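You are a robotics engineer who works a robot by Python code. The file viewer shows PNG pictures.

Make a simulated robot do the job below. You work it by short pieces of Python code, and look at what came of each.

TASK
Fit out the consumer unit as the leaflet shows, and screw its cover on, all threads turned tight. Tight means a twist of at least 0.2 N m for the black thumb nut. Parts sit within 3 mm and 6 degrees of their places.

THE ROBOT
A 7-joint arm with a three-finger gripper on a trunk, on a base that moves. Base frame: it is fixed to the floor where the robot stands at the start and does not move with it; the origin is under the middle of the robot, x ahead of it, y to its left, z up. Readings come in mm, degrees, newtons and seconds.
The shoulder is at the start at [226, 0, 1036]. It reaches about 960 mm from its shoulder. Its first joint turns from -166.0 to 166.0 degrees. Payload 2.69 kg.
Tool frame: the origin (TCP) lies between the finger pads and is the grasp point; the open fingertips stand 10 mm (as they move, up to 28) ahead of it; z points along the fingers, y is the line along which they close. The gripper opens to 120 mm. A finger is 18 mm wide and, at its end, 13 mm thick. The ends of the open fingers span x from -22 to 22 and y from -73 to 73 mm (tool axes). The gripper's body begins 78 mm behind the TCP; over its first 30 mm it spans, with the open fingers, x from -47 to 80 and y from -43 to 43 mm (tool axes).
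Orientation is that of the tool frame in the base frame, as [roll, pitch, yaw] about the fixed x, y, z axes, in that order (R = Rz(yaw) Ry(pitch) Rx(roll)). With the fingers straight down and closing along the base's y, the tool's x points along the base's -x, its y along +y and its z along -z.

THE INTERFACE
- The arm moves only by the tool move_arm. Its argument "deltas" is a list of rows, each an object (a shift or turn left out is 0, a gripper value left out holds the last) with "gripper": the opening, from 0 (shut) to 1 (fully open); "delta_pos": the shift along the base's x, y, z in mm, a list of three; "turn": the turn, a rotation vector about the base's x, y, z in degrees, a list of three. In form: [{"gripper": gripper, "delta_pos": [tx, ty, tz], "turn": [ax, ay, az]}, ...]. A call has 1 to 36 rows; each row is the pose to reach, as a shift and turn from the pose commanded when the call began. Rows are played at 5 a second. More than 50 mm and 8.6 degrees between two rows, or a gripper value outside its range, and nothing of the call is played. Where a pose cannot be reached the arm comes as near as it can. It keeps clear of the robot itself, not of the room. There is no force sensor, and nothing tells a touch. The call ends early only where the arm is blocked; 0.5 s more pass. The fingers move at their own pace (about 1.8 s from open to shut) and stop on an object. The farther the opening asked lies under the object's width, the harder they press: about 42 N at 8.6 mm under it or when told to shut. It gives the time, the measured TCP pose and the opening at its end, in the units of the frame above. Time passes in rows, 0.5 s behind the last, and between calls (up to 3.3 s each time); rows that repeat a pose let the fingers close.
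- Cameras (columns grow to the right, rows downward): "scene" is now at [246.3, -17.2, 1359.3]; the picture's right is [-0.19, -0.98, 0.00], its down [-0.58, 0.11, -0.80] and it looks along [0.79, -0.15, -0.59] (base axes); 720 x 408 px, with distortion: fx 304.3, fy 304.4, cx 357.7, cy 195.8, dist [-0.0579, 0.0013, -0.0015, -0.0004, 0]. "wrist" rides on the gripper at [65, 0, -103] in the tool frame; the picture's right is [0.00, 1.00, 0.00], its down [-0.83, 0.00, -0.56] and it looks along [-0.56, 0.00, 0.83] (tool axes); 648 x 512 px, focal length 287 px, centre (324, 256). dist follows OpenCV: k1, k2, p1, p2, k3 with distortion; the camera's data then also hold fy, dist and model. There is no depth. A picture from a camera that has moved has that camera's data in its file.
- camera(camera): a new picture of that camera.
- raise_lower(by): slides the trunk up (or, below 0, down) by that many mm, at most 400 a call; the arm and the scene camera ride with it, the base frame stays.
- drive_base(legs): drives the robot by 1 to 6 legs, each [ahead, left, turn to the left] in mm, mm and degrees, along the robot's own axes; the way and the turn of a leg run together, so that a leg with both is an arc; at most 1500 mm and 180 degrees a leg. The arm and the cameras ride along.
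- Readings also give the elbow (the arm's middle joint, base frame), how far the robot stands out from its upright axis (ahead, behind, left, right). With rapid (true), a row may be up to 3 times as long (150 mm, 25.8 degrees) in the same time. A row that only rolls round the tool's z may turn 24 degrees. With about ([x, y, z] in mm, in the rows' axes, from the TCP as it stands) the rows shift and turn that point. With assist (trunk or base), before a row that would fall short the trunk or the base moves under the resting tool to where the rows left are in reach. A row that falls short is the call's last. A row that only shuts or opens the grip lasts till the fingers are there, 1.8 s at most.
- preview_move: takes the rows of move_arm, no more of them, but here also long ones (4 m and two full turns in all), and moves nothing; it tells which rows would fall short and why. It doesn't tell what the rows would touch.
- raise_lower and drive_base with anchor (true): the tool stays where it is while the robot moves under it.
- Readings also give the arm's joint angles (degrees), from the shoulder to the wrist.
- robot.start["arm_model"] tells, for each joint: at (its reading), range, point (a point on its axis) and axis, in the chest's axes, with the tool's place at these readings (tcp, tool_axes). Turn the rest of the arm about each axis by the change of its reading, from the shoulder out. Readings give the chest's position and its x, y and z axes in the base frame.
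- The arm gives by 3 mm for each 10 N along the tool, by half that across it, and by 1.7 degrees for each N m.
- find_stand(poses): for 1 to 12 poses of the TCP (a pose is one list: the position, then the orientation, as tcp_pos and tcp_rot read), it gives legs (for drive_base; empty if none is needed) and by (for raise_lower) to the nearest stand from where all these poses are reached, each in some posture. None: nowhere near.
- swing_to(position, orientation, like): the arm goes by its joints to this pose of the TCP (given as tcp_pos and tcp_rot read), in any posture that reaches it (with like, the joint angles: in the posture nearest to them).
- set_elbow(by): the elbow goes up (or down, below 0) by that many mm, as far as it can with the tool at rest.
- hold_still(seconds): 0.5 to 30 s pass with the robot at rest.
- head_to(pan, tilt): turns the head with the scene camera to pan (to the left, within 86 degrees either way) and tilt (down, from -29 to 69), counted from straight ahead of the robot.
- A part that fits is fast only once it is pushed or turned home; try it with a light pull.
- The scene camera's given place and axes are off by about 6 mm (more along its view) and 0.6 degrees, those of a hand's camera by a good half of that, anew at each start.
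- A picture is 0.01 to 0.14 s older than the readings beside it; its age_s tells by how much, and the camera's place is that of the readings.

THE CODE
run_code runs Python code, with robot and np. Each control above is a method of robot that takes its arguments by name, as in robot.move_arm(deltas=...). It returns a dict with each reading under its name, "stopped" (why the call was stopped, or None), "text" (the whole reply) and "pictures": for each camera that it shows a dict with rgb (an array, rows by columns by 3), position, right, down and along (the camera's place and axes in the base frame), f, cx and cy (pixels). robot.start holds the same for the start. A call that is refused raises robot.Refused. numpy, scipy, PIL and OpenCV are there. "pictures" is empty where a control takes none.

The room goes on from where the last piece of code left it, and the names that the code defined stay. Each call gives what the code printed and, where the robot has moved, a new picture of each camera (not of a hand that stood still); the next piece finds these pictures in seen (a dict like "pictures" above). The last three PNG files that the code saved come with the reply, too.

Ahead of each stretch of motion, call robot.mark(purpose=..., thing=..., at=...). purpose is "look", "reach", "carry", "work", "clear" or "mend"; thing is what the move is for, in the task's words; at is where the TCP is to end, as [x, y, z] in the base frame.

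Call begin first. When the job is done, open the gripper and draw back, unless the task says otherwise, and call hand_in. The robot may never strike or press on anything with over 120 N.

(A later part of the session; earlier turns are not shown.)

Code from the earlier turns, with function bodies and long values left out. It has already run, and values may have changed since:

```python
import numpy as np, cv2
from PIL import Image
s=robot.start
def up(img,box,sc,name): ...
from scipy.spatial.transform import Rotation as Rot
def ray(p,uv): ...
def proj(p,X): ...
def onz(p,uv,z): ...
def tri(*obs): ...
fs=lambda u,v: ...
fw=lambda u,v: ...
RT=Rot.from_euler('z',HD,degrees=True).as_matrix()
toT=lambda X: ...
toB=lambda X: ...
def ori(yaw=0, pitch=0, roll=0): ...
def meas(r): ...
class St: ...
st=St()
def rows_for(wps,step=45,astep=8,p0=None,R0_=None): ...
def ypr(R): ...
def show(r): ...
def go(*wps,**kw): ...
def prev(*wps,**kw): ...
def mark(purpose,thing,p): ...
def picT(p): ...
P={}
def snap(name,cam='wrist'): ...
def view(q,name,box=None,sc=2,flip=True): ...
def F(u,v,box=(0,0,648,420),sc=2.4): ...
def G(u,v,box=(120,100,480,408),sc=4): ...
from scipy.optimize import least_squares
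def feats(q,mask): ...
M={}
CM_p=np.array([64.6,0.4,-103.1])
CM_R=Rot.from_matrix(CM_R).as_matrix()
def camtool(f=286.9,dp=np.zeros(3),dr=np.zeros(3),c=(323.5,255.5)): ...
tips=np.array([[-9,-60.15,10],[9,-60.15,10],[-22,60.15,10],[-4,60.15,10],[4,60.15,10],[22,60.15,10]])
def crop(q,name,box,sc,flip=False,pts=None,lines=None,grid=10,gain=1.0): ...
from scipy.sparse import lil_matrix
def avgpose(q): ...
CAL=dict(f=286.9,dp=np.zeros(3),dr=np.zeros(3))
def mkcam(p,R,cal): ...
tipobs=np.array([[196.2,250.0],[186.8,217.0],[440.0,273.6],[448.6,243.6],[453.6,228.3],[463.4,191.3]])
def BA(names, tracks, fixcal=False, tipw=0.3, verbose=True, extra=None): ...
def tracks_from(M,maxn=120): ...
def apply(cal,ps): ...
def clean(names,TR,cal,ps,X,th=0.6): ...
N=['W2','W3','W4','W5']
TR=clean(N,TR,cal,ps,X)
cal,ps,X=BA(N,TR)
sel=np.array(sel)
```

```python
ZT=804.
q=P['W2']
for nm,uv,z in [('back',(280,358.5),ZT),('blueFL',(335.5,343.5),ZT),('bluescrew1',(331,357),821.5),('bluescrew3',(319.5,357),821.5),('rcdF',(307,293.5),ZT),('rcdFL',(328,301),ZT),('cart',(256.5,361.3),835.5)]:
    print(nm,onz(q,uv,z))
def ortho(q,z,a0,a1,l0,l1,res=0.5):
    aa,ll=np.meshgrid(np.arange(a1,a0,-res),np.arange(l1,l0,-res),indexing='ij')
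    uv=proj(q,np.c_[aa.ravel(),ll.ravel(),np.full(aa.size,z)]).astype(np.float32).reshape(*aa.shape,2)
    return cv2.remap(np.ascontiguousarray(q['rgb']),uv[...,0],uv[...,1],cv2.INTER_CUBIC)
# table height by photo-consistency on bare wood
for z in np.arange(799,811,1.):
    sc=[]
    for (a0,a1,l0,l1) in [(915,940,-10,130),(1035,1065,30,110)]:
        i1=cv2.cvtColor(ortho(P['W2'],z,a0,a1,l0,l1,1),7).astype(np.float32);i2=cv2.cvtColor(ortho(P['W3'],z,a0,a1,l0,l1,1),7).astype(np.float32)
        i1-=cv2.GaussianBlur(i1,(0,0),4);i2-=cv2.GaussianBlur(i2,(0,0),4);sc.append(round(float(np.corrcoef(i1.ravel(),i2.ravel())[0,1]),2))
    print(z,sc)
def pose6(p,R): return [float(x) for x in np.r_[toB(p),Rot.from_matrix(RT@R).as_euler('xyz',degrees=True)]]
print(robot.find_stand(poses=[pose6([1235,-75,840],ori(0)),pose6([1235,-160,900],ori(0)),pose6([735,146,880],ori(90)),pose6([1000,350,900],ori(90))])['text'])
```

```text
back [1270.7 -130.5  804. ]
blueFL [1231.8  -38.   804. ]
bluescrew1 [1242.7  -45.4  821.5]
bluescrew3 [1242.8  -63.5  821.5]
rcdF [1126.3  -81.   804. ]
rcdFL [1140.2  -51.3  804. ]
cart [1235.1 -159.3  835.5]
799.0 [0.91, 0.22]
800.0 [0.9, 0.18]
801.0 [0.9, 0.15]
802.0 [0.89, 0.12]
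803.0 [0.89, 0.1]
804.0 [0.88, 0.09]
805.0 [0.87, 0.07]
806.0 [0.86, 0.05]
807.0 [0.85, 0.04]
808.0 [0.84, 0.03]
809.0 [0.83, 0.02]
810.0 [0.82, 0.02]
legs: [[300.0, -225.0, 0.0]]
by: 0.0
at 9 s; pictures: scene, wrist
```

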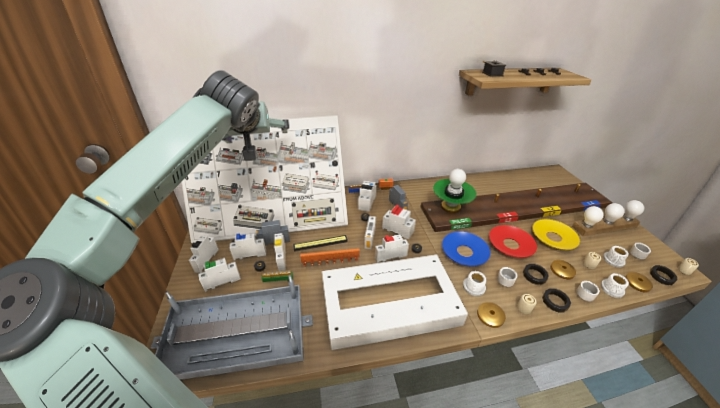

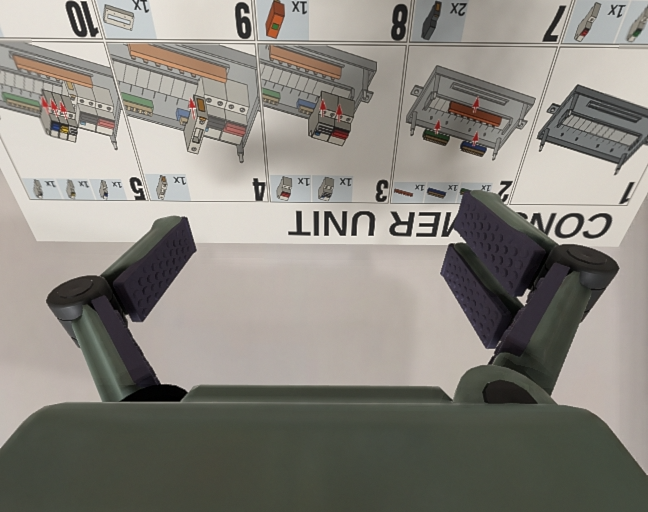

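```python
print('door/floor',onz(P['W3'],F(100,578),0),onz(P['W3'],F(240,578),0))
print('S1 door/floor',onz(P['S1'],(60,364),0),onz(P['S1'],(120,357),0))
AM=s['arm_model'];AX=np.array(AM['axis']);AX/=np.linalg.norm(AX,axis=1)[:,None];PT=np.array(AM['point']);Q0=np.array(AM['at']);RG=np.array(AM['range'])
def fk(qd):
    R=np.eye(3);t=np.zeros(3);pts=[];axs=[]
    for i in range(7):
        pts.append(R@PT[i]+t);axs.append(R@AX[i])
        Ri=Rot.from_rotvec(AX[i]*np.radians(qd[i]-Q0[i])).as_matrix()
        t=t+R@(PT[i]-Ri@PT[i]);R=R@Ri
    return R@AM['tcp']+t,R@np.array(AM['tool_axes']).T,np.array(pts),np.array(axs)
def ik(p,R,q0,chest):
    p=np.array(p)-chest
    def res(qd):
        pp,RR,_,_=fk(qd)
        return np.r_[pp-p,Rot.from_matrix(RR@R.T).as_rotvec(degrees=True)*5,(qd-q0)*0.01]
    o=least_squares(res,np.clip(q0,RG[:,0]+2.1,RG[:,1]-2.1),bounds=(RG[:,0]+2,RG[:,1]-2))
    return o.x,np.linalg.norm(o.fun[:6]),fk(o.x)[2][3]+chest
qn=np.array(st.r['joint angles']);print(fk(qn)[0]+toT(st.r['chest position']),st.p)
for ch in ([450,-60,1036],[470,-100,1036]):
    print(ch)
    for p,R in [([1240,-75,840],ori(90)),([1240,-75,930],ori(90)),([1235,-160,930],ori(0)),([735,146,880],ori(90)),([735,378,880],ori(90)),([750,260,860],ori(270)),([1000,350,950],ori(90)),([855,-50,870],ori(90)),([810,160,950],ori(90))]:
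        qq,e,el=ik(p,R,np.array([-30,100,70,90,70,100,50.]),np.array(ch));print(p,qq,round(e,1),el)
crop(P['S2'],'a.png',(320,40,620,230),5,gain=1.0);
```

```text
door/floor [1248.2 1320.3    0. ] [1249.5 1089.5    0. ]
S1 door/floor [1246.5 1286.1    0. ] [1247.2 1013.9    0. ]
[1149.6  197.6 1072.3] [1150.  200. 1072.]
[450, -60, 1036]
[1240, -75, 840] [-21.5  93.   88.7  45.5  88.8  93.   66. ] 0.0 [ 897.3   39.2 1055.6]
[1240, -75, 930] [-18.6 100.   86.3  39.   86.5 100.   68.9] 0.0 [ 896.9   19.6 1100.6]
[1235, -160, 930] [-10.8  99.8  86.   37.6  87.1 100.2 152.6] 0.0 [ 904.6  -28.4 1099.8]
[735, 146, 880] [-115.6   78.8   69.   144.3   79.3  111.3   61.4] 0.0 [425.8 274.8 978.6]
[735, 378, 880] [-119.9   88.1   76.8  107.6   87.8  103.2  102.3] 0.0 [ 400.3  269.2 1032. ]
[750, 260, 860] [-80.4  95.6  87.2 145.   85.3 113.  170. ] 291.6 [ 644.4  287.2 1072.8]
[1000, 350, 950] [-78.3  98.9  78.7  71.1  85.1 103.5  95.7] 0.0 [ 655.9  280.2 1098.3]
[855, -50, 870] [-72.   92.8  77.4 139.9  78.5  95.9  21.1] 0.0 [ 693.8  270.9 1061.1]
[810, 160, 950] [-101.    87.3   62.1  129.3   73.6  113.    59. ] 0.0 [ 511.8  299.7 1035.6]
[470, -100, 1036]
[1240, -75, 840] [-29.6  92.9  88.4  54.8  88.5  93.   64.7] 0.0 [ 899.9   46.9 1055.5]
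[1240, -75, 930] [-27.4  99.8  85.1  49.8  85.6 100.   66.8] 0.0 [ 900.6   31.9 1100.2]
[1235, -160, 930] [-20.7  99.4  84.2  51.   86.3 100.4 148.9] 0.0 [ 914.1   -7.4 1098.2]
[735, 146, 880] [-121.8   77.7   69.   141.    81.4  112.7   71.4] 0.0 [411.  218.4 971.6]
[735, 378, 880] [-120.8   89.3   77.9  101.1   88.3  102.   109.6] 0.0 [ 415.3  226.9 1039.3]
[750, 260, 860] [-96.2 122.  145.  145.  162.   44.1 170. ] 255.2 [ 555.6  220.9 1202.2]
[1000, 350, 950] [-80.1  99.2  79.4  66.7  85.6 103.3 102. ] 0.0 [ 665.2  243.  1099.9]
[855, -50, 870] [-80.9  90.6  75.9 142.6  78.4  98.   27.4] 0.0 [ 660.8  249.9 1048.3]
[810, 160, 950] [-107.1   87.5   62.8  127.1   74.9  113.    67.6] 0.0 [ 494.   253.6 1036.3]
at 9 s; pictures: a.png
```

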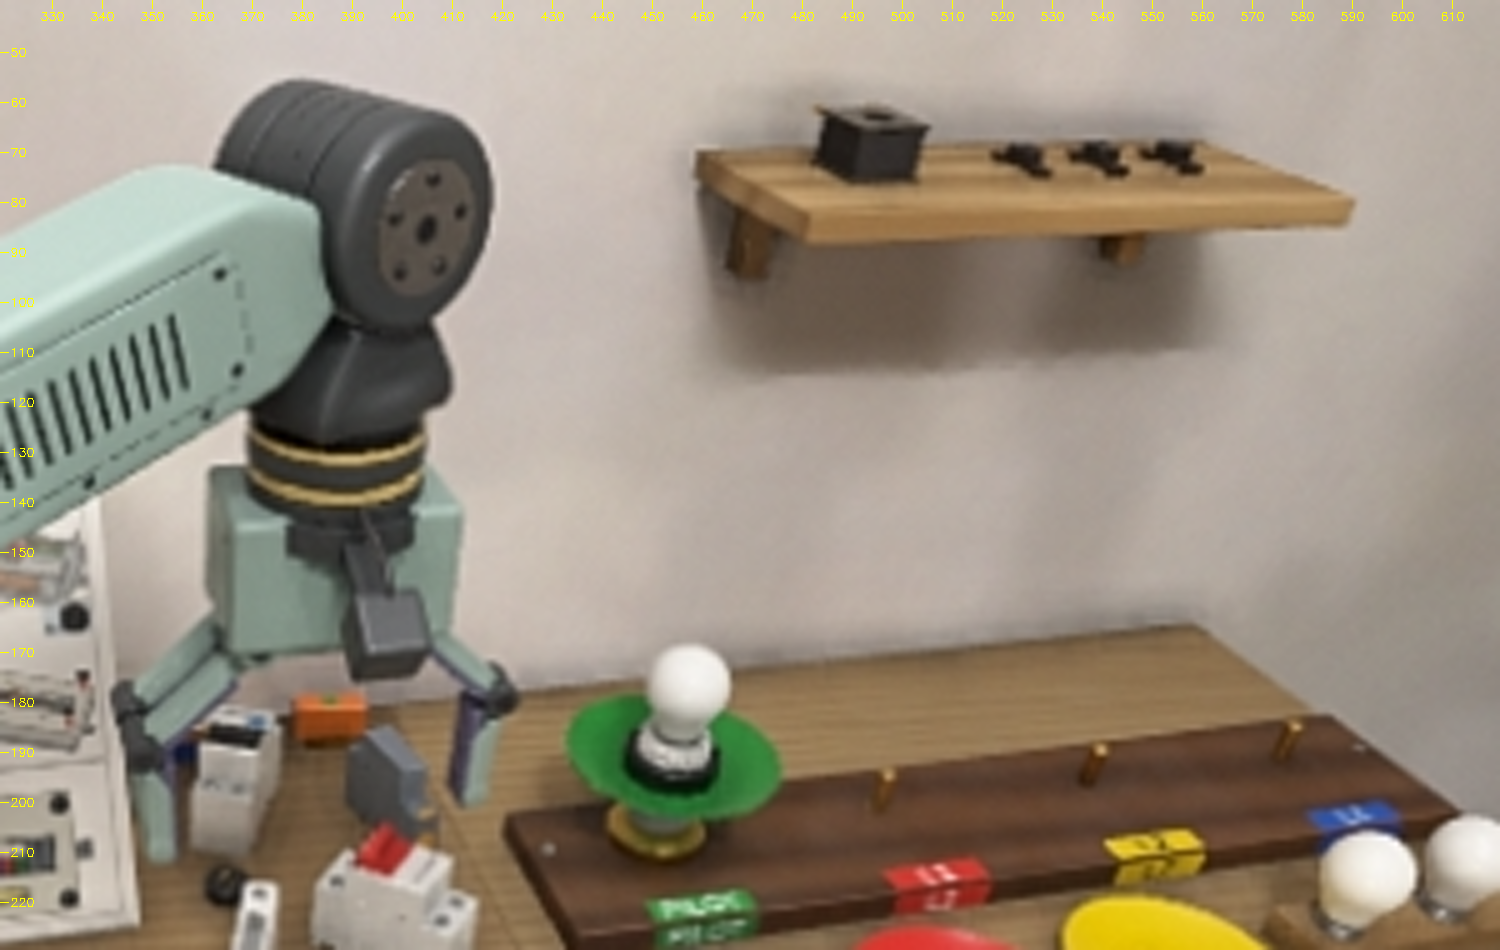

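```python
w=dict(p=[865,262,950],R=ori(0,-6))
prev(w)
mark('look','consumer unit',w['p'])
go(w)
view(snap('W6'),'a.png',(0,0,648,420),2.4)
```

```text
8 every row is in reach
t 11.5 T [863.3 262.2 948.7] ypr [ 0.1 -5.5  0. ] err [-1.7  0.2 -1.3] open 120.3 J [-73.5, 103.2, 79.1, 101.7, 71.8, 102.4, 148.8] elb [ 563.1  413.4 1124.1] stop None
at 11 s; pictures: scene, wrist, a.png
```

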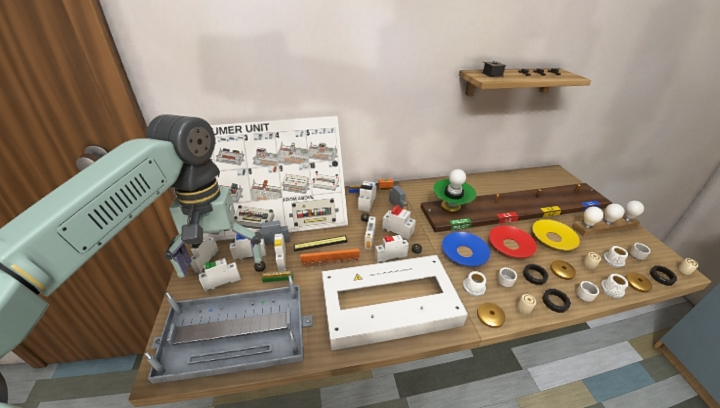

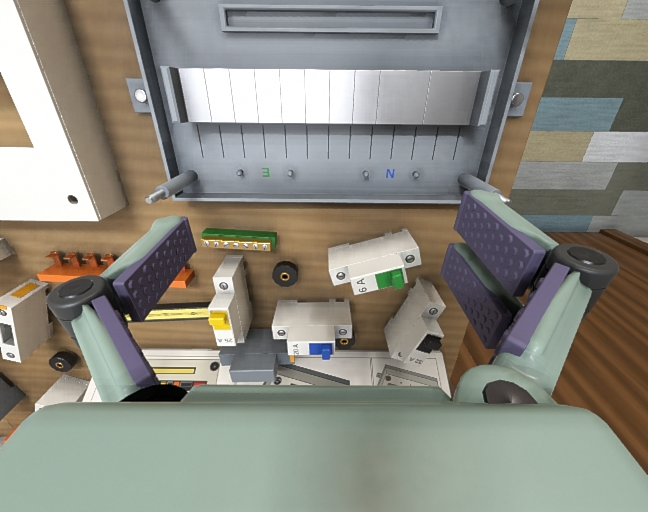

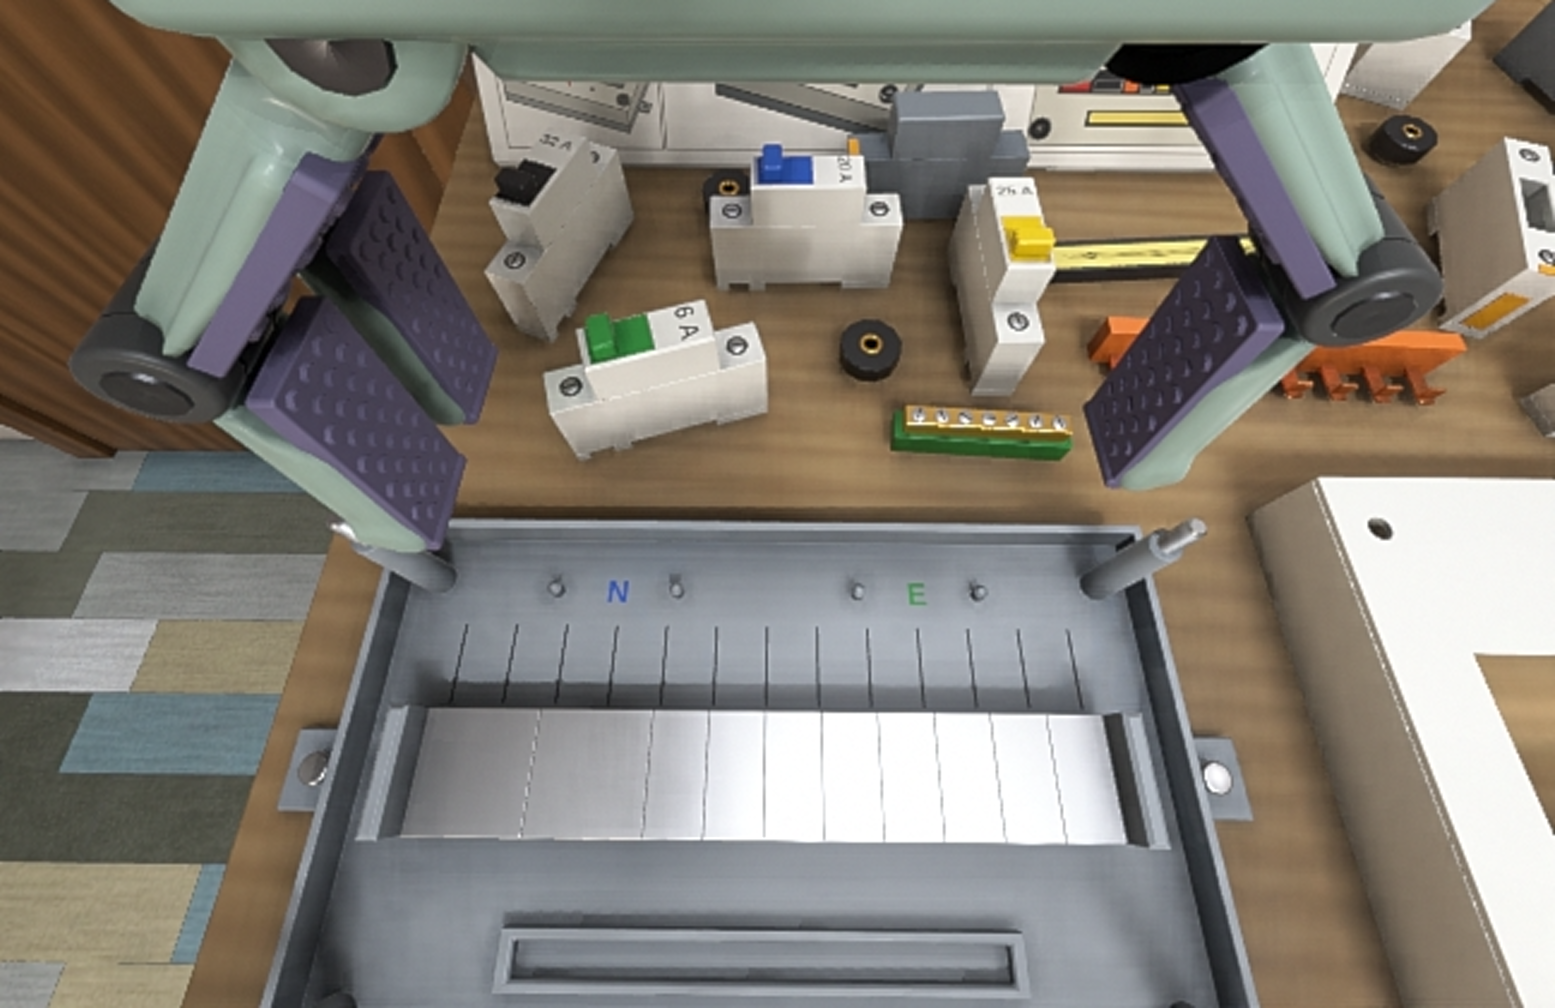

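```python
mark('reach','green earth bar',st.p)
r=robot.drive_base(legs=[[85,-118,0]],anchor=True);st.r=r;show(r);print(r['text'])
st.p,st.R=meas(r)
snap('W7');snap('S7','scene')
for k in ('W6','W7'):
    p,R=avgpose(P[k]);print(p,ypr(R))
```

```text
t 14.9 T [860.7 263.9 948.7] ypr [ 0.3 -5.7 -0. ] err [-4.3  1.9 -1.3] open 120.3 J [-91.9, 101.3, 76.8, 104.7, 73.9, 105.1, 164.2] elb [ 535.8  322.2 1113.8] stop None
time: 14.9
tcp_pos: [899.7, 32.1, 948.7]
tcp_rot: [-180.0, -5.7, 165.3]
opening: 120.3
joint angles: [-91.9, 101.3, 76.8, 104.7, 73.9, 105.1, 164.2]
elbow: [600.9, 172.6, 1113.8]
trunk travel left (down, up): [-612.0, 1.0]
robot x, y, heading: [265.5, -103.4, -14.8]
stands out: [647.0, 306.0, 418.0, 306.0]
chest position: [391.1, -134.8, 1035.9]
chest axes: [[0.9666, -0.2563, -0.0003], [0.2563, 0.9666, 0.0003], [0.0002, -0.0004, 1.0]]
head pan, tilt: [-10.7, 36.5]
[863.3 261.9 948.9] [ 0.1 -5.6 -0. ]
[861.1 263.6 948.5] [ 0.3 -5.7 -0. ]
at 15 s; pictures: scene, wrist
```

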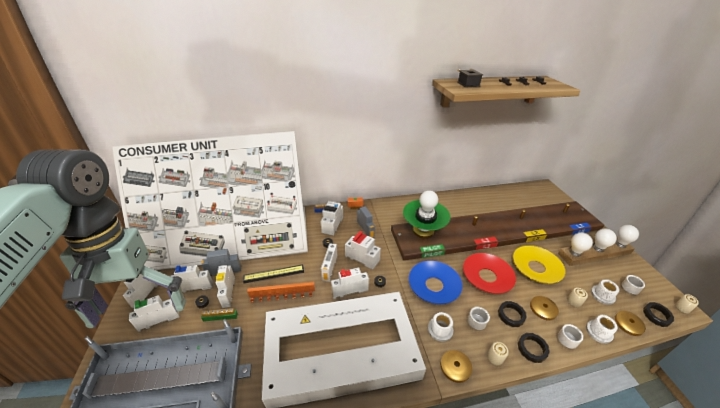

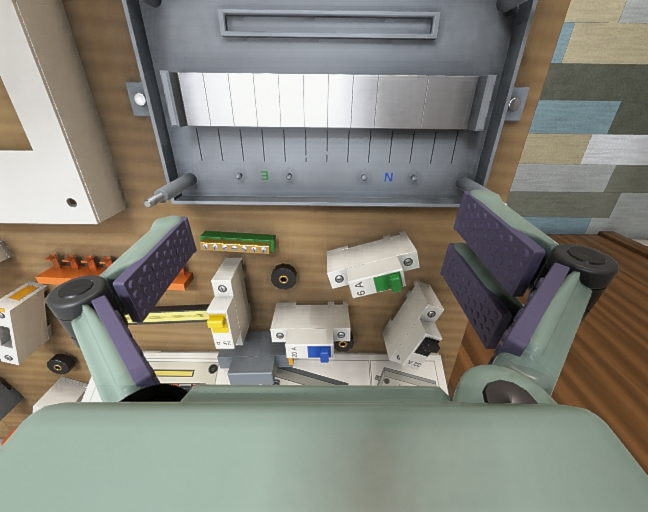

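```python
mark('reach','green earth bar',[924,183,835])
go(dict(p=[880,205,940],R=ori(87),g=60,astep=12 if False else 8))
snap('W8')
go(dict(p=[922,183,905],g=28,n=4))
snap('W9')
view(P['W8'],'a.png',(0,0,648,420),2.4,False);view(P['W9'],'b.png',(0,0,648,420),2.4,False)
```

```text
t 17.5 T [879.6 203.7 940.5] ypr [87.3  0.1  0. ] err [-0.4 -1.3  0.5] open 60.2 J [-92.0, 108.0, 80.2, 113.0, 69.7, 91.6, 70.0] elb [ 535.6  313.3 1152.4] stop None
t 18.7 T [921.5 181.9 905.4] ypr [87.2  0.1  0.1] err [-0.5 -1.1  0.4] open 27.9 J [-83.9, 106.1, 85.6, 109.7, 73.3, 88.7, 66.8] elb [ 582.9  312.2 1138.1] stop None
at 19 s; pictures: scene, wrist, a.png, b.png
```

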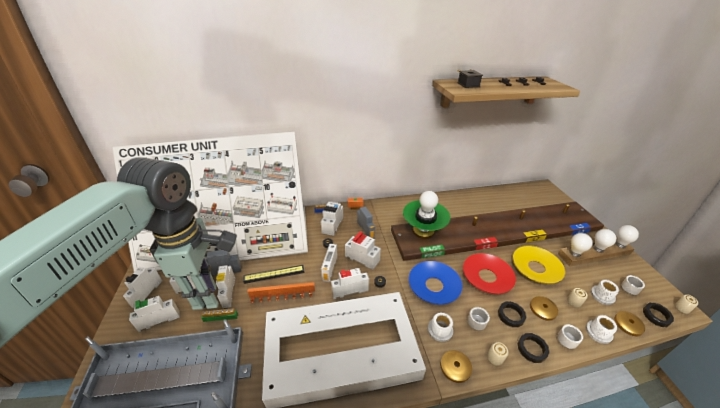

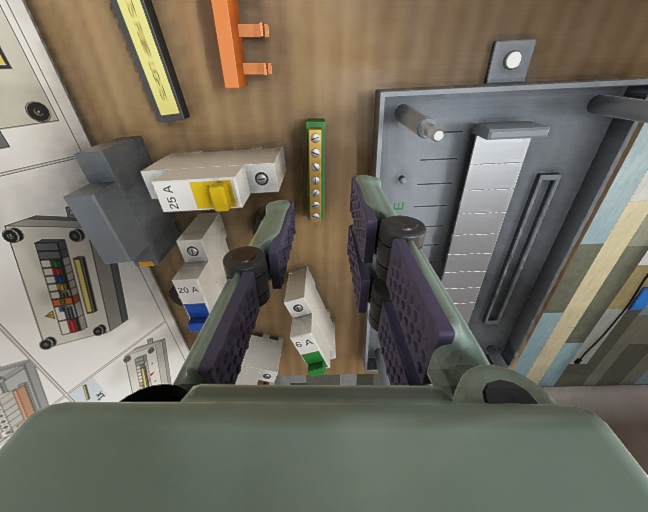

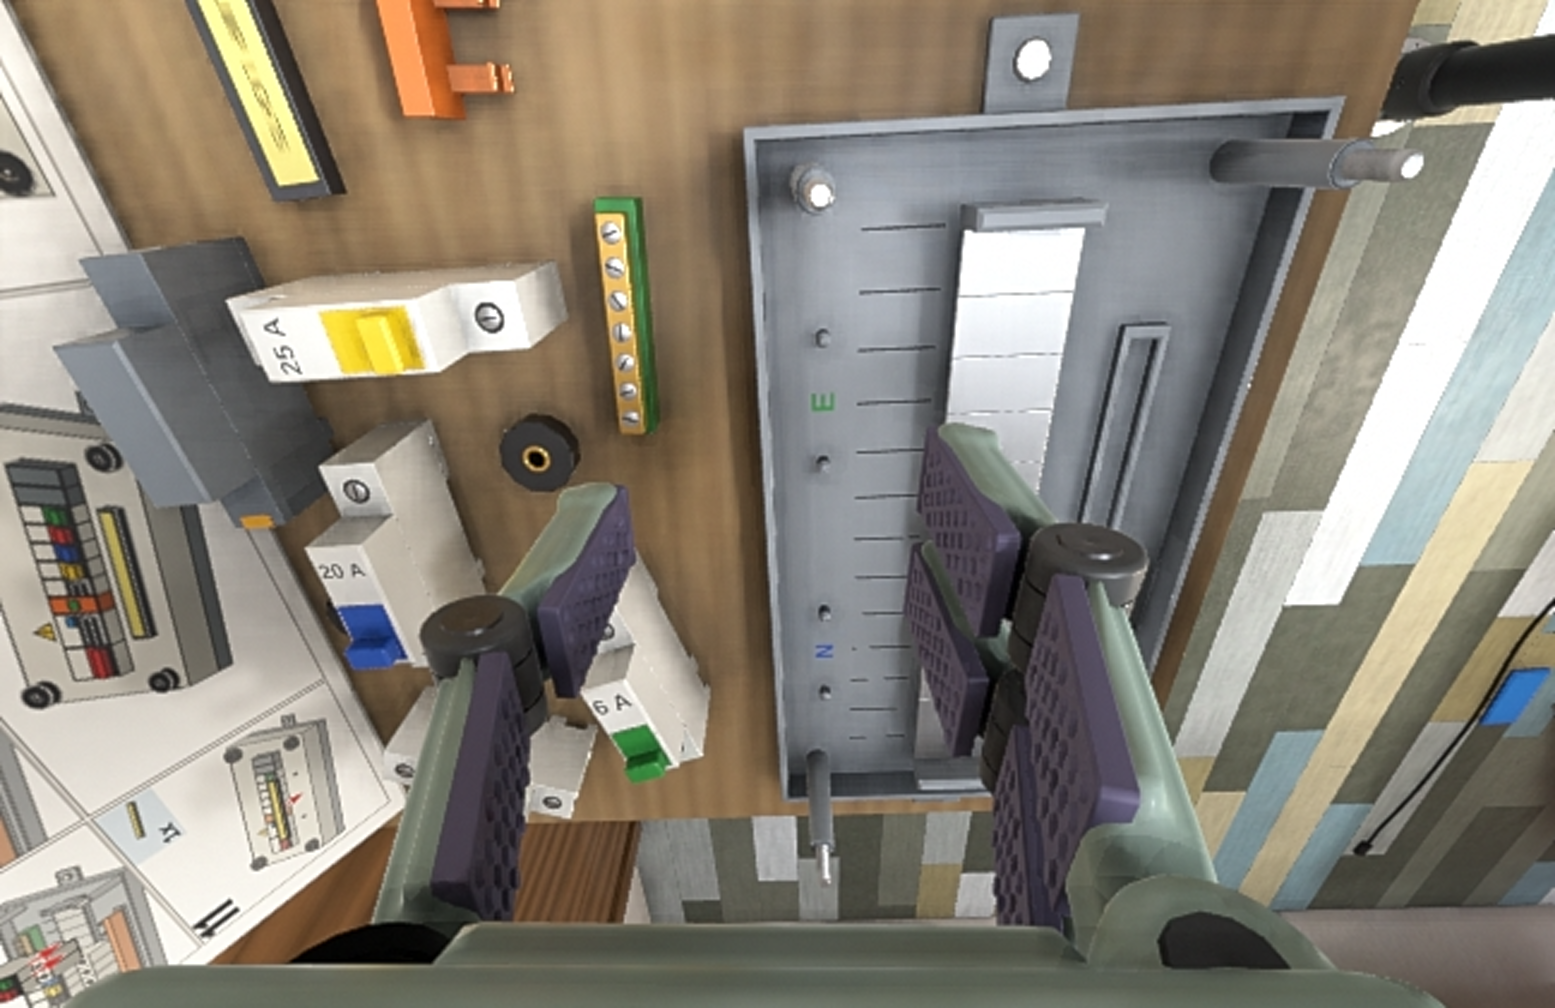

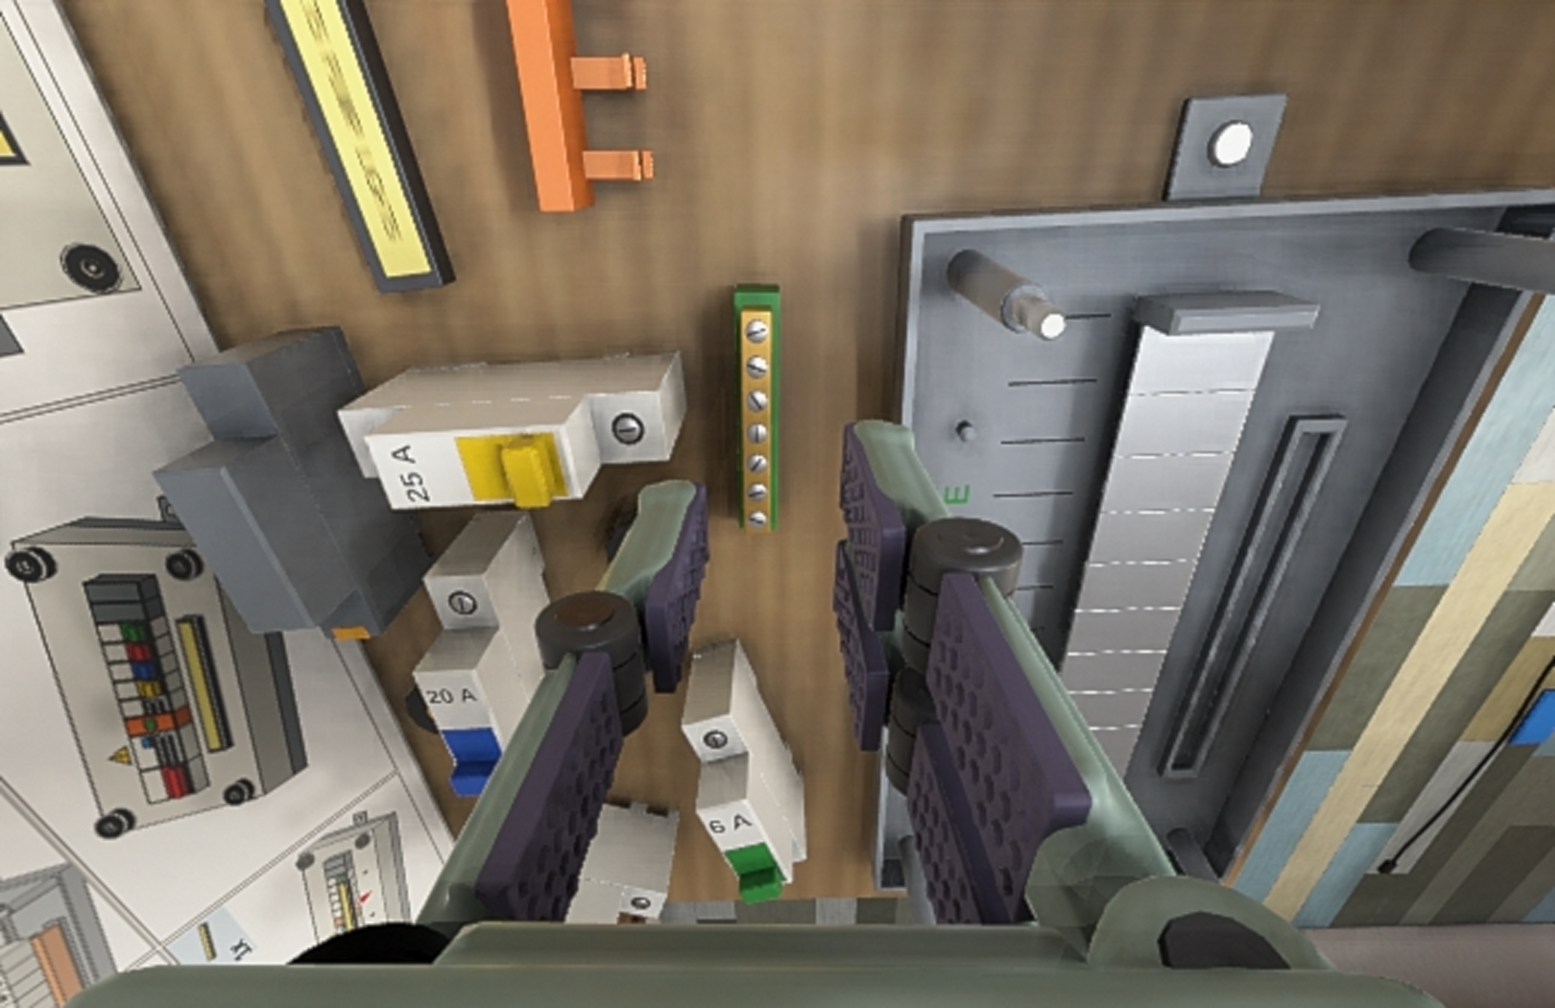

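```python
def gray(q):
    if 'g' not in q: q['g']=cv2.cvtColor(q['rgb'],cv2.COLOR_RGB2GRAY).astype(np.float32)
    return q['g']
def rays(q,uv):
    n=(uv-[q['cx'],q['cy']])/q['f']
    return n[...,0:1]*q['right']+n[...,1:2]*q['down']+q['along']
def setcam(k):
    q=P[k]
    if 'pose' not in q: q['pose']=avgpose(q)
    q.update(mkcam(*q['pose'],CAL));return q
def pmatch(a,b,zs=np.arange(800,886,2.),h=6,nf=500,th=0.88,sr=3,region=None):
    qa,qb=P[a],P[b];ga,gb=gray(qa),gray(qb)
    msk=np.zeros(ga.shape,np.uint8);msk[h+1:383,h+1:-h-1]=255
    fs_=cv2.goodFeaturesToTrack(ga,nf,0.004,5,mask=msk,blockSize=5).reshape(-1,2)
    off=np.stack(np.meshgrid(np.arange(-h-sr,h+sr+1),np.arange(-h-sr,h+sr+1)),-1).astype(float)
    out=[]
    for uv in fs_:
        x,y=int(uv[0]),int(uv[1]);T=ga[y-h:y+h+1,x-h:x+h+1]
        if T.std()<3: continue
        d=rays(qa,uv+off)
        if d[...,2].max()>-0.15: continue
        Xs=qa['position']+d[None]*((zs[:,None,None]-qa['position'][2])/d[None,...,2])[...,None]
        c=Xs[len(zs)//2,h+sr,h+sr]
        if not(680<c[0]<1275 and -450<c[1]<410): continue
        U=proj(qb,Xs.reshape(-1,3)).astype(np.float32).reshape(-1,2*(h+sr)+1,2)
        W=cv2.remap(gb,U[...,0],U[...,1],cv2.INTER_LINEAR).reshape(len(zs),2*(h+sr)+1,-1);U=U.reshape(len(zs),2*(h+sr)+1,-1,2)
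        best=(-1,)
        for i in range(len(zs)):
            u0=U[i,h+sr,h+sr]
            if not(8<u0[0]<640 and 8<u0[1]<384): continue
            mt=cv2.matchTemplate(W[i],T,cv2.TM_CCOEFF_NORMED)
            j=np.unravel_index(np.argmax(mt[1:-1,1:-1]),(2*sr-1,2*sr-1));j=(j[0]+1,j[1]+1)
            sc=mt[j]-0.006*np.hypot(j[0]-sr,j[1]-sr)
            if sc>best[0]: best=(sc,i,j,mt)
        if best[0]<th: continue
        _,i,(jy,jx),mt=best
        n=mt[jy-1:jy+2,jx-1:jx+2]
        if n.max()>n[1,1]: continue
        g=np.array([n[1,2]-n[1,0],n[2,1]-n[0,1]])/2;Hh=np.array([[n[1,2]+n[1,0]-2*n[1,1],(n[2,2]+n[0,0]-n[0,2]-n[2,0])/4],[0,n[2,1]+n[0,1]-2*n[1,1]]]);Hh[1,0]=Hh[0,1]
        if np.linalg.eigvalsh(Hh).max()>-0.025: continue
        dl=-np.linalg.solve(Hh,g)
        if np.abs(dl).max()>0.8: continue
        X=onz(qa,uv+[jx-sr+dl[0],jy-sr+dl[1]],zs[i]);ub=proj(qb,X)[0]
        out.append({a:np.array(uv,float),b:ub})
    return out
for k in ('W6','W7','W8','W9'): setcam(k)
import time;t0=time.time()
TR2=[]
for a,b in [('W7','W6'),('W3','W6'),('W8','W7'),('W8','W3'),('W9','W8'),('W9','W3'),('W9','W7'),('W2','W3'),('W8','W2'),('W8','W6')]:
    o=pmatch(a,b);print(a,b,len(o),np.median([tri(*[(P[k],u) for k,u in t.items()])[1][0] for t in o]).round(2) if o else 0);TR2+=o[:90]
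print(time.time()-t0)
N=['W2','W3','W4','W5','W6','W7','W8','W9']
TRa=TR[::2]+TR2
cal,ps,X=BA(N,TRa)
TRa=clean(N,TRa,cal,ps,X,0.7);CAL.update(cal)
cal,ps,X=BA(N,TRa);apply(cal,ps)
```

```text
W7 W6 373 0.37
W3 W6 44 0.68
W8 W7 35 0.42
W8 W3 12 1.15
W9 W8 170 0.56
W9 W3 2 0.75
W9 W7 20 0.63
W2 W3 38 0.07
W8 W2 13 0.38
W8 W6 32 0.55
18.42041277885437
it 14 cost 321.3890611429709 n 2339 cal [288.04, 2.3, 0.43, -4.5, 0.17, 0.03, -0.17] sd [1.21, 0.78, 0.41, 0.88, 0.06, 0.1, 0.08]
W2 [0.16, 0.1, 0.43, 0.0, -0.03, 0.01] 149 0.08
W3 [0.59, -0.2, 0.26, -0.06, 0.01, -0.01] 204 0.07
W4 [-0.12, -0.59, -0.12, -0.0, 0.01, -0.06] 141 0.07
W5 [-0.34, 0.21, -0.43, 0.03, 0.01, -0.01] 37 0.09
W6 [0.06, 0.45, 0.26, 0.07, -0.07, 0.12] 166 0.05
W7 [-0.09, -0.04, 0.2, 0.02, 0.01, 0.07] 145 0.06
W8 [-0.06, 0.01, 0.48, 0.02, -0.03, -0.03] 182 0.07
W9 [-0.2, 0.06, -1.08, -0.06, 0.04, -0.07] 112 0.06
it 5 cost 128.1603657455171 n 2231 cal [287.49, 1.87, 0.39, -4.15, 0.16, 0.01, -0.18] sd [1.23, 0.78, 0.42, 0.89, 0.06, 0.1, 0.08]
W2 [0.14, -0.04, 0.42, -0.0, -0.03, 0.02] 146 0.08
W3 [0.47, -0.25, 0.3, -0.05, 0.0, 0.01] 197 0.06
W4 [-0.17, -0.56, -0.0, -0.0, 0.01, -0.06] 141 0.07
W5 [-0.35, 0.27, -0.43, 0.03, 0.01, -0.01] 37 0.08
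W6 [0.12, 0.46, 0.11, 0.06, -0.07, 0.09] 160 0.05
W7 [0.1, -0.05, 0.1, 0.02, 0.04, 0.03] 133 0.05
W8 [-0.05, 0.04, 0.45, 0.02, -0.04, -0.02] 163 0.05
W9 [-0.26, 0.13, -0.94, -0.06, 0.05, -0.05] 105 0.05
at 19 s; pictures: none, as the robot has not moved
```

```python
print(np.histogram(X[:,2],bins=np.arange(796,826,1.)))
def U(u,v,sc=2.4,x0=0,y0=0): return ((u+.5)/sc-.5+x0,(v+.5)/sc-.5+y0)
def T_(**kw): 
    X,e=tri(*[(P[k],u) for k,u in kw.items()]);return np.round(X,2).tolist(),np.round(e,2).tolist()
print('studFR',T_(W8=U(819,193),W9=U(1051,325),W3=F(990,967)))
print('studNR',T_(W8=U(1411,164),W9=U(1051,325)) if 0 else onz(P['W8'],U(1411,164),871))
crop(P['W8'],'a.png',(230,40,470,200),6.5)
crop(P['W7'],'b.png',(130,120,350,260),7)
crop(P['W9'],'c.png',(280,80,500,230),7);
```

```text
(array([ 0,  1,  1,  1,  0,  1,  0, 16,  8,  2,  6,  2,  6,  0,  2,  0,  3,  0,  5,  3,  8,  3,  7, 13,  3,  5,  3,  5,  4]), array([796., 797., 798., 799., 800., 801., 802., 803., 804., 805., 806., 807., 808., 809., 810., 811., 812., 813., 814., 815., 816., 817., 818., 819., 820.,
       821., 822., 823., 824., 825.]))
studFR ([867.5, 145.89, 873.05], [0.1, 0.29, 0.27])
studNR [740.8 145.8 871. ]
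at 19 s; pictures: a.png, b.png, c.png
```

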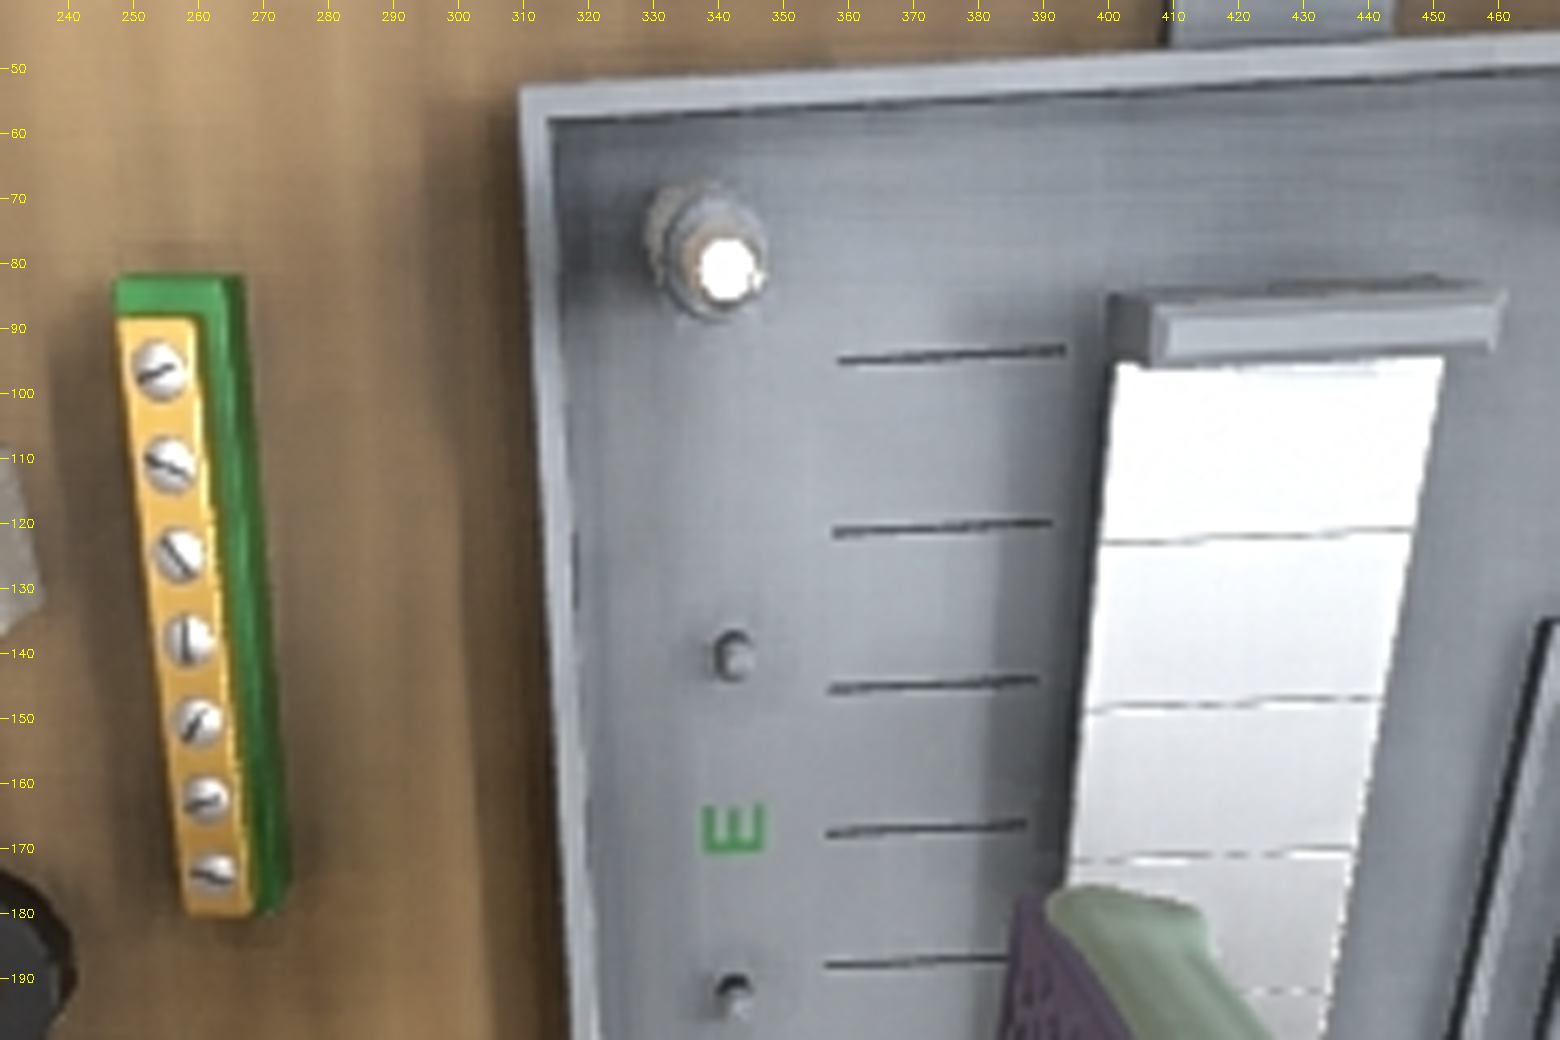

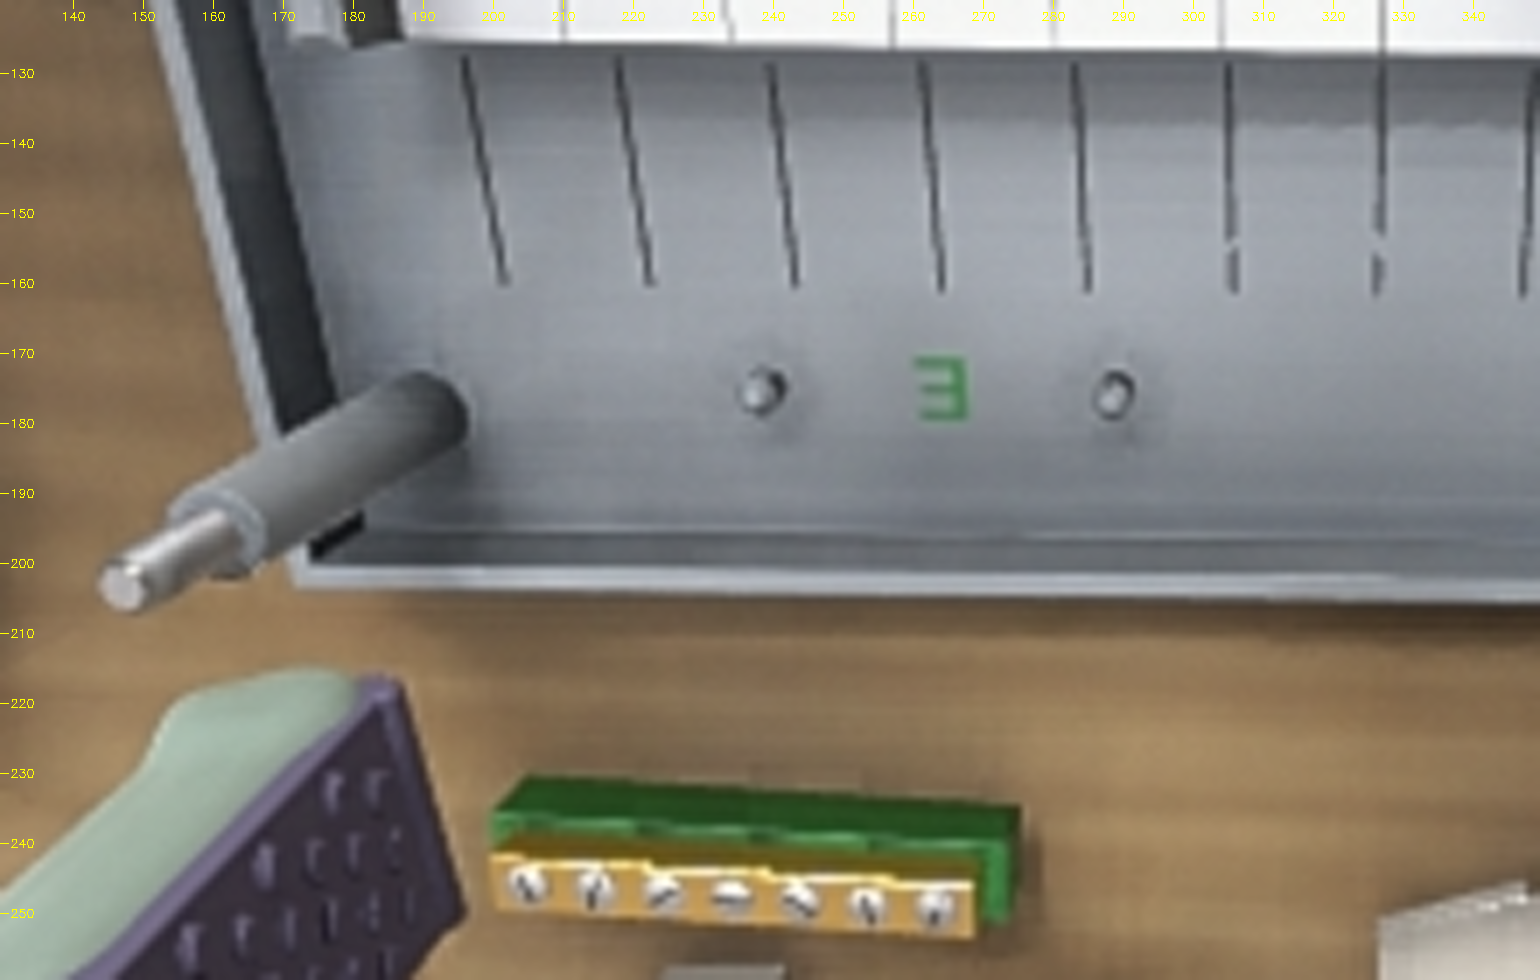

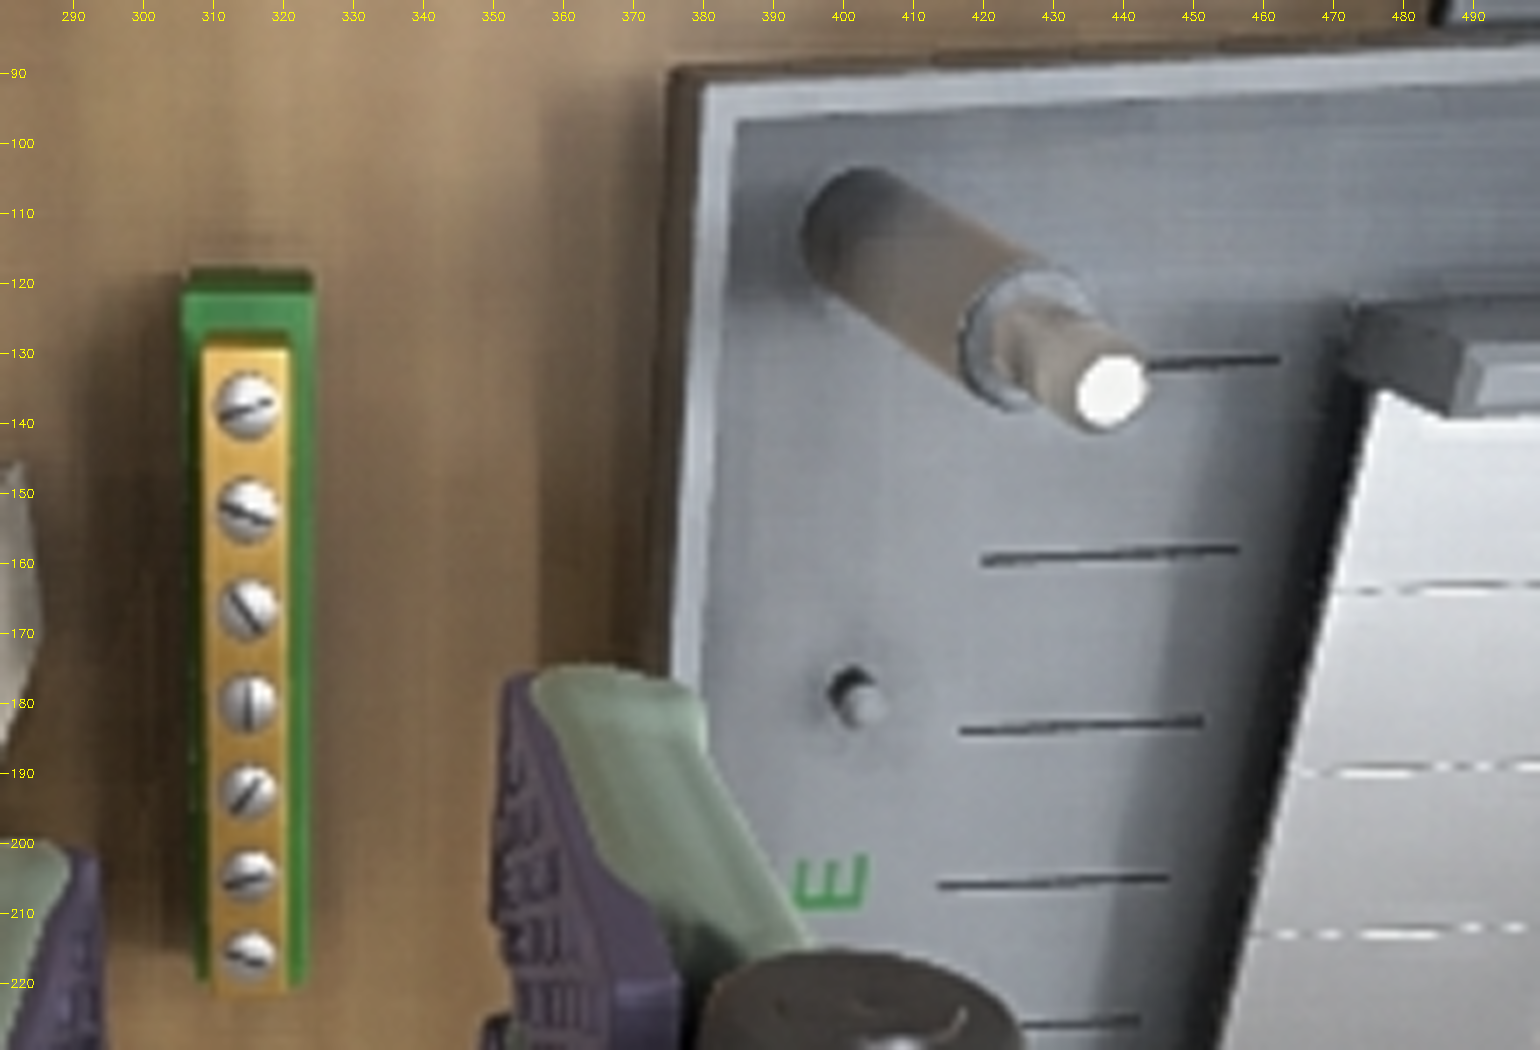

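```python
a8=lambda u,v:U(u,v,6.5,230,40);a7=lambda u,v:U(u,v,7,130,120);a9=lambda u,v:U(u,v,7,280,80)
for nm,p8,p7,p9 in [('stud',(727,269),(122,585),(1111,390)),('E',(734,828),(941,389),(831,882)),('peg1top',(736,662),(758,394),(863,707)),('peg2top',(737,1002),(1111,400),None),
  ('tick1',(838,361),(504,286),None),('tick2',(833,533),(650,287),(982,561)),('tick3',(828,690),(795,289),(960,731)),('tick4',(826,834),(941,291),(937,886)),
  ('rimFR',(520,87),(296,586),(703,85)),('scr1',(160,371),(527,886),(248,406)),('scr4',(189,640),(731,897),(248,704)),('scr7',(213,873),(936,908),(250,958)),
  ('barNR top',(224,278),(492,809),(315,293)),('barNR bot',(245,275),(526,775),(311,268)),('barNL bot',(290,885),(1021,805),None),('brassNR',(196,319),(491,853),(290,348)),('railF2',(1099,543),(563,42),(1333,591)),('railF3',(1084,712),(732,44),(1290,774))]:
    kw=dict(W8=a8(*p8),W7=a7(*p7))
    if p9: kw['W9']=a9(*p9)
    print(nm,T_(**kw))
```

```text
stud ([867.54, 145.88, 874.41], [0.3, 0.3, 0.36])
E ([863.59, 211.79, 803.36], [0.3, 0.13, 0.26])
peg1top ([863.49, 190.04, 808.29], [0.35, 0.23, 0.33])
peg2top ([863.39, 233.78, 808.79], [0.05, 0.05])
tick1 ([851.43, 159.02, 804.53], [0.09, 0.09])
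tick2 ([851.66, 176.91, 803.38], [0.39, 0.25, 0.41])
tick3 ([851.66, 194.85, 803.56], [0.33, 0.22, 0.27])
tick4 ([851.62, 212.88, 803.38], [0.45, 0.2, 0.37])
rimFR ([885.57, 132.14, 818.46], [0.38, 0.14, 0.31])
scr1 ([925.1, 155.18, 822.35], [0.32, 0.1, 0.23])
scr4 ([926.53, 182.12, 822.37], [0.3, 0.18, 0.32])
scr7 ([928.01, 209.14, 822.08], [0.12, 0.18, 0.23])
barNR top ([918.84, 147.69, 811.76], [0.15, 0.05, 0.14])
barNR bot ([919.02, 147.71, 799.16], [0.59, 0.2, 0.42])
barNL bot ([922.41, 217.75, 801.01], [0.35, 0.35])
brassNR ([920.98, 150.71, 820.95], [0.46, 0.15, 0.37])
railF2 ([823.06, 176.61, 819.08], [0.27, 0.33, 0.27])
railF3 ([822.9, 195.03, 818.77], [0.29, 0.18, 0.23])
at 19 s; pictures: none, as the robot has not moved
```

```python
ZT=800.2
def ct(): return camtool(CAL['f'],CAL['dp'],CAL['dr'])
def onx(uv,x):
    o,d=ray(ct(),uv);return o+d*(x-o[0])/d[0]
for uv,x in zip(tipobs,tips[:,0]): print('120',onx(uv,x))
print('28',onx(a9(96,858),9),onx(a9(503,682),22))
print('60',onx(a8(1020,899),22),onx(U(627,490),9))
crop(P['W9'],'a.png',(210,165,440,330),6.5,gain=1.5)
crop(P['W8'],'b.png',(165,165,490,330),4.7,gain=1.5);
```

```text
120 [ -9.  -60.4   9.4]
120 [  9.  -60.    8.6]
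120 [-22.   60.3   9. ]
120 [-4.  60.1  8.7]
120 [ 4.  60.5  9.1]
120 [22.  59.7  8.4]
28 [  9.  -14.1  25.9] [22.  13.9 25.6]
60 [22.  30.3 24.7] [  9.  -29.7  23.5]
at 19 s; pictures: a.png, b.png
```

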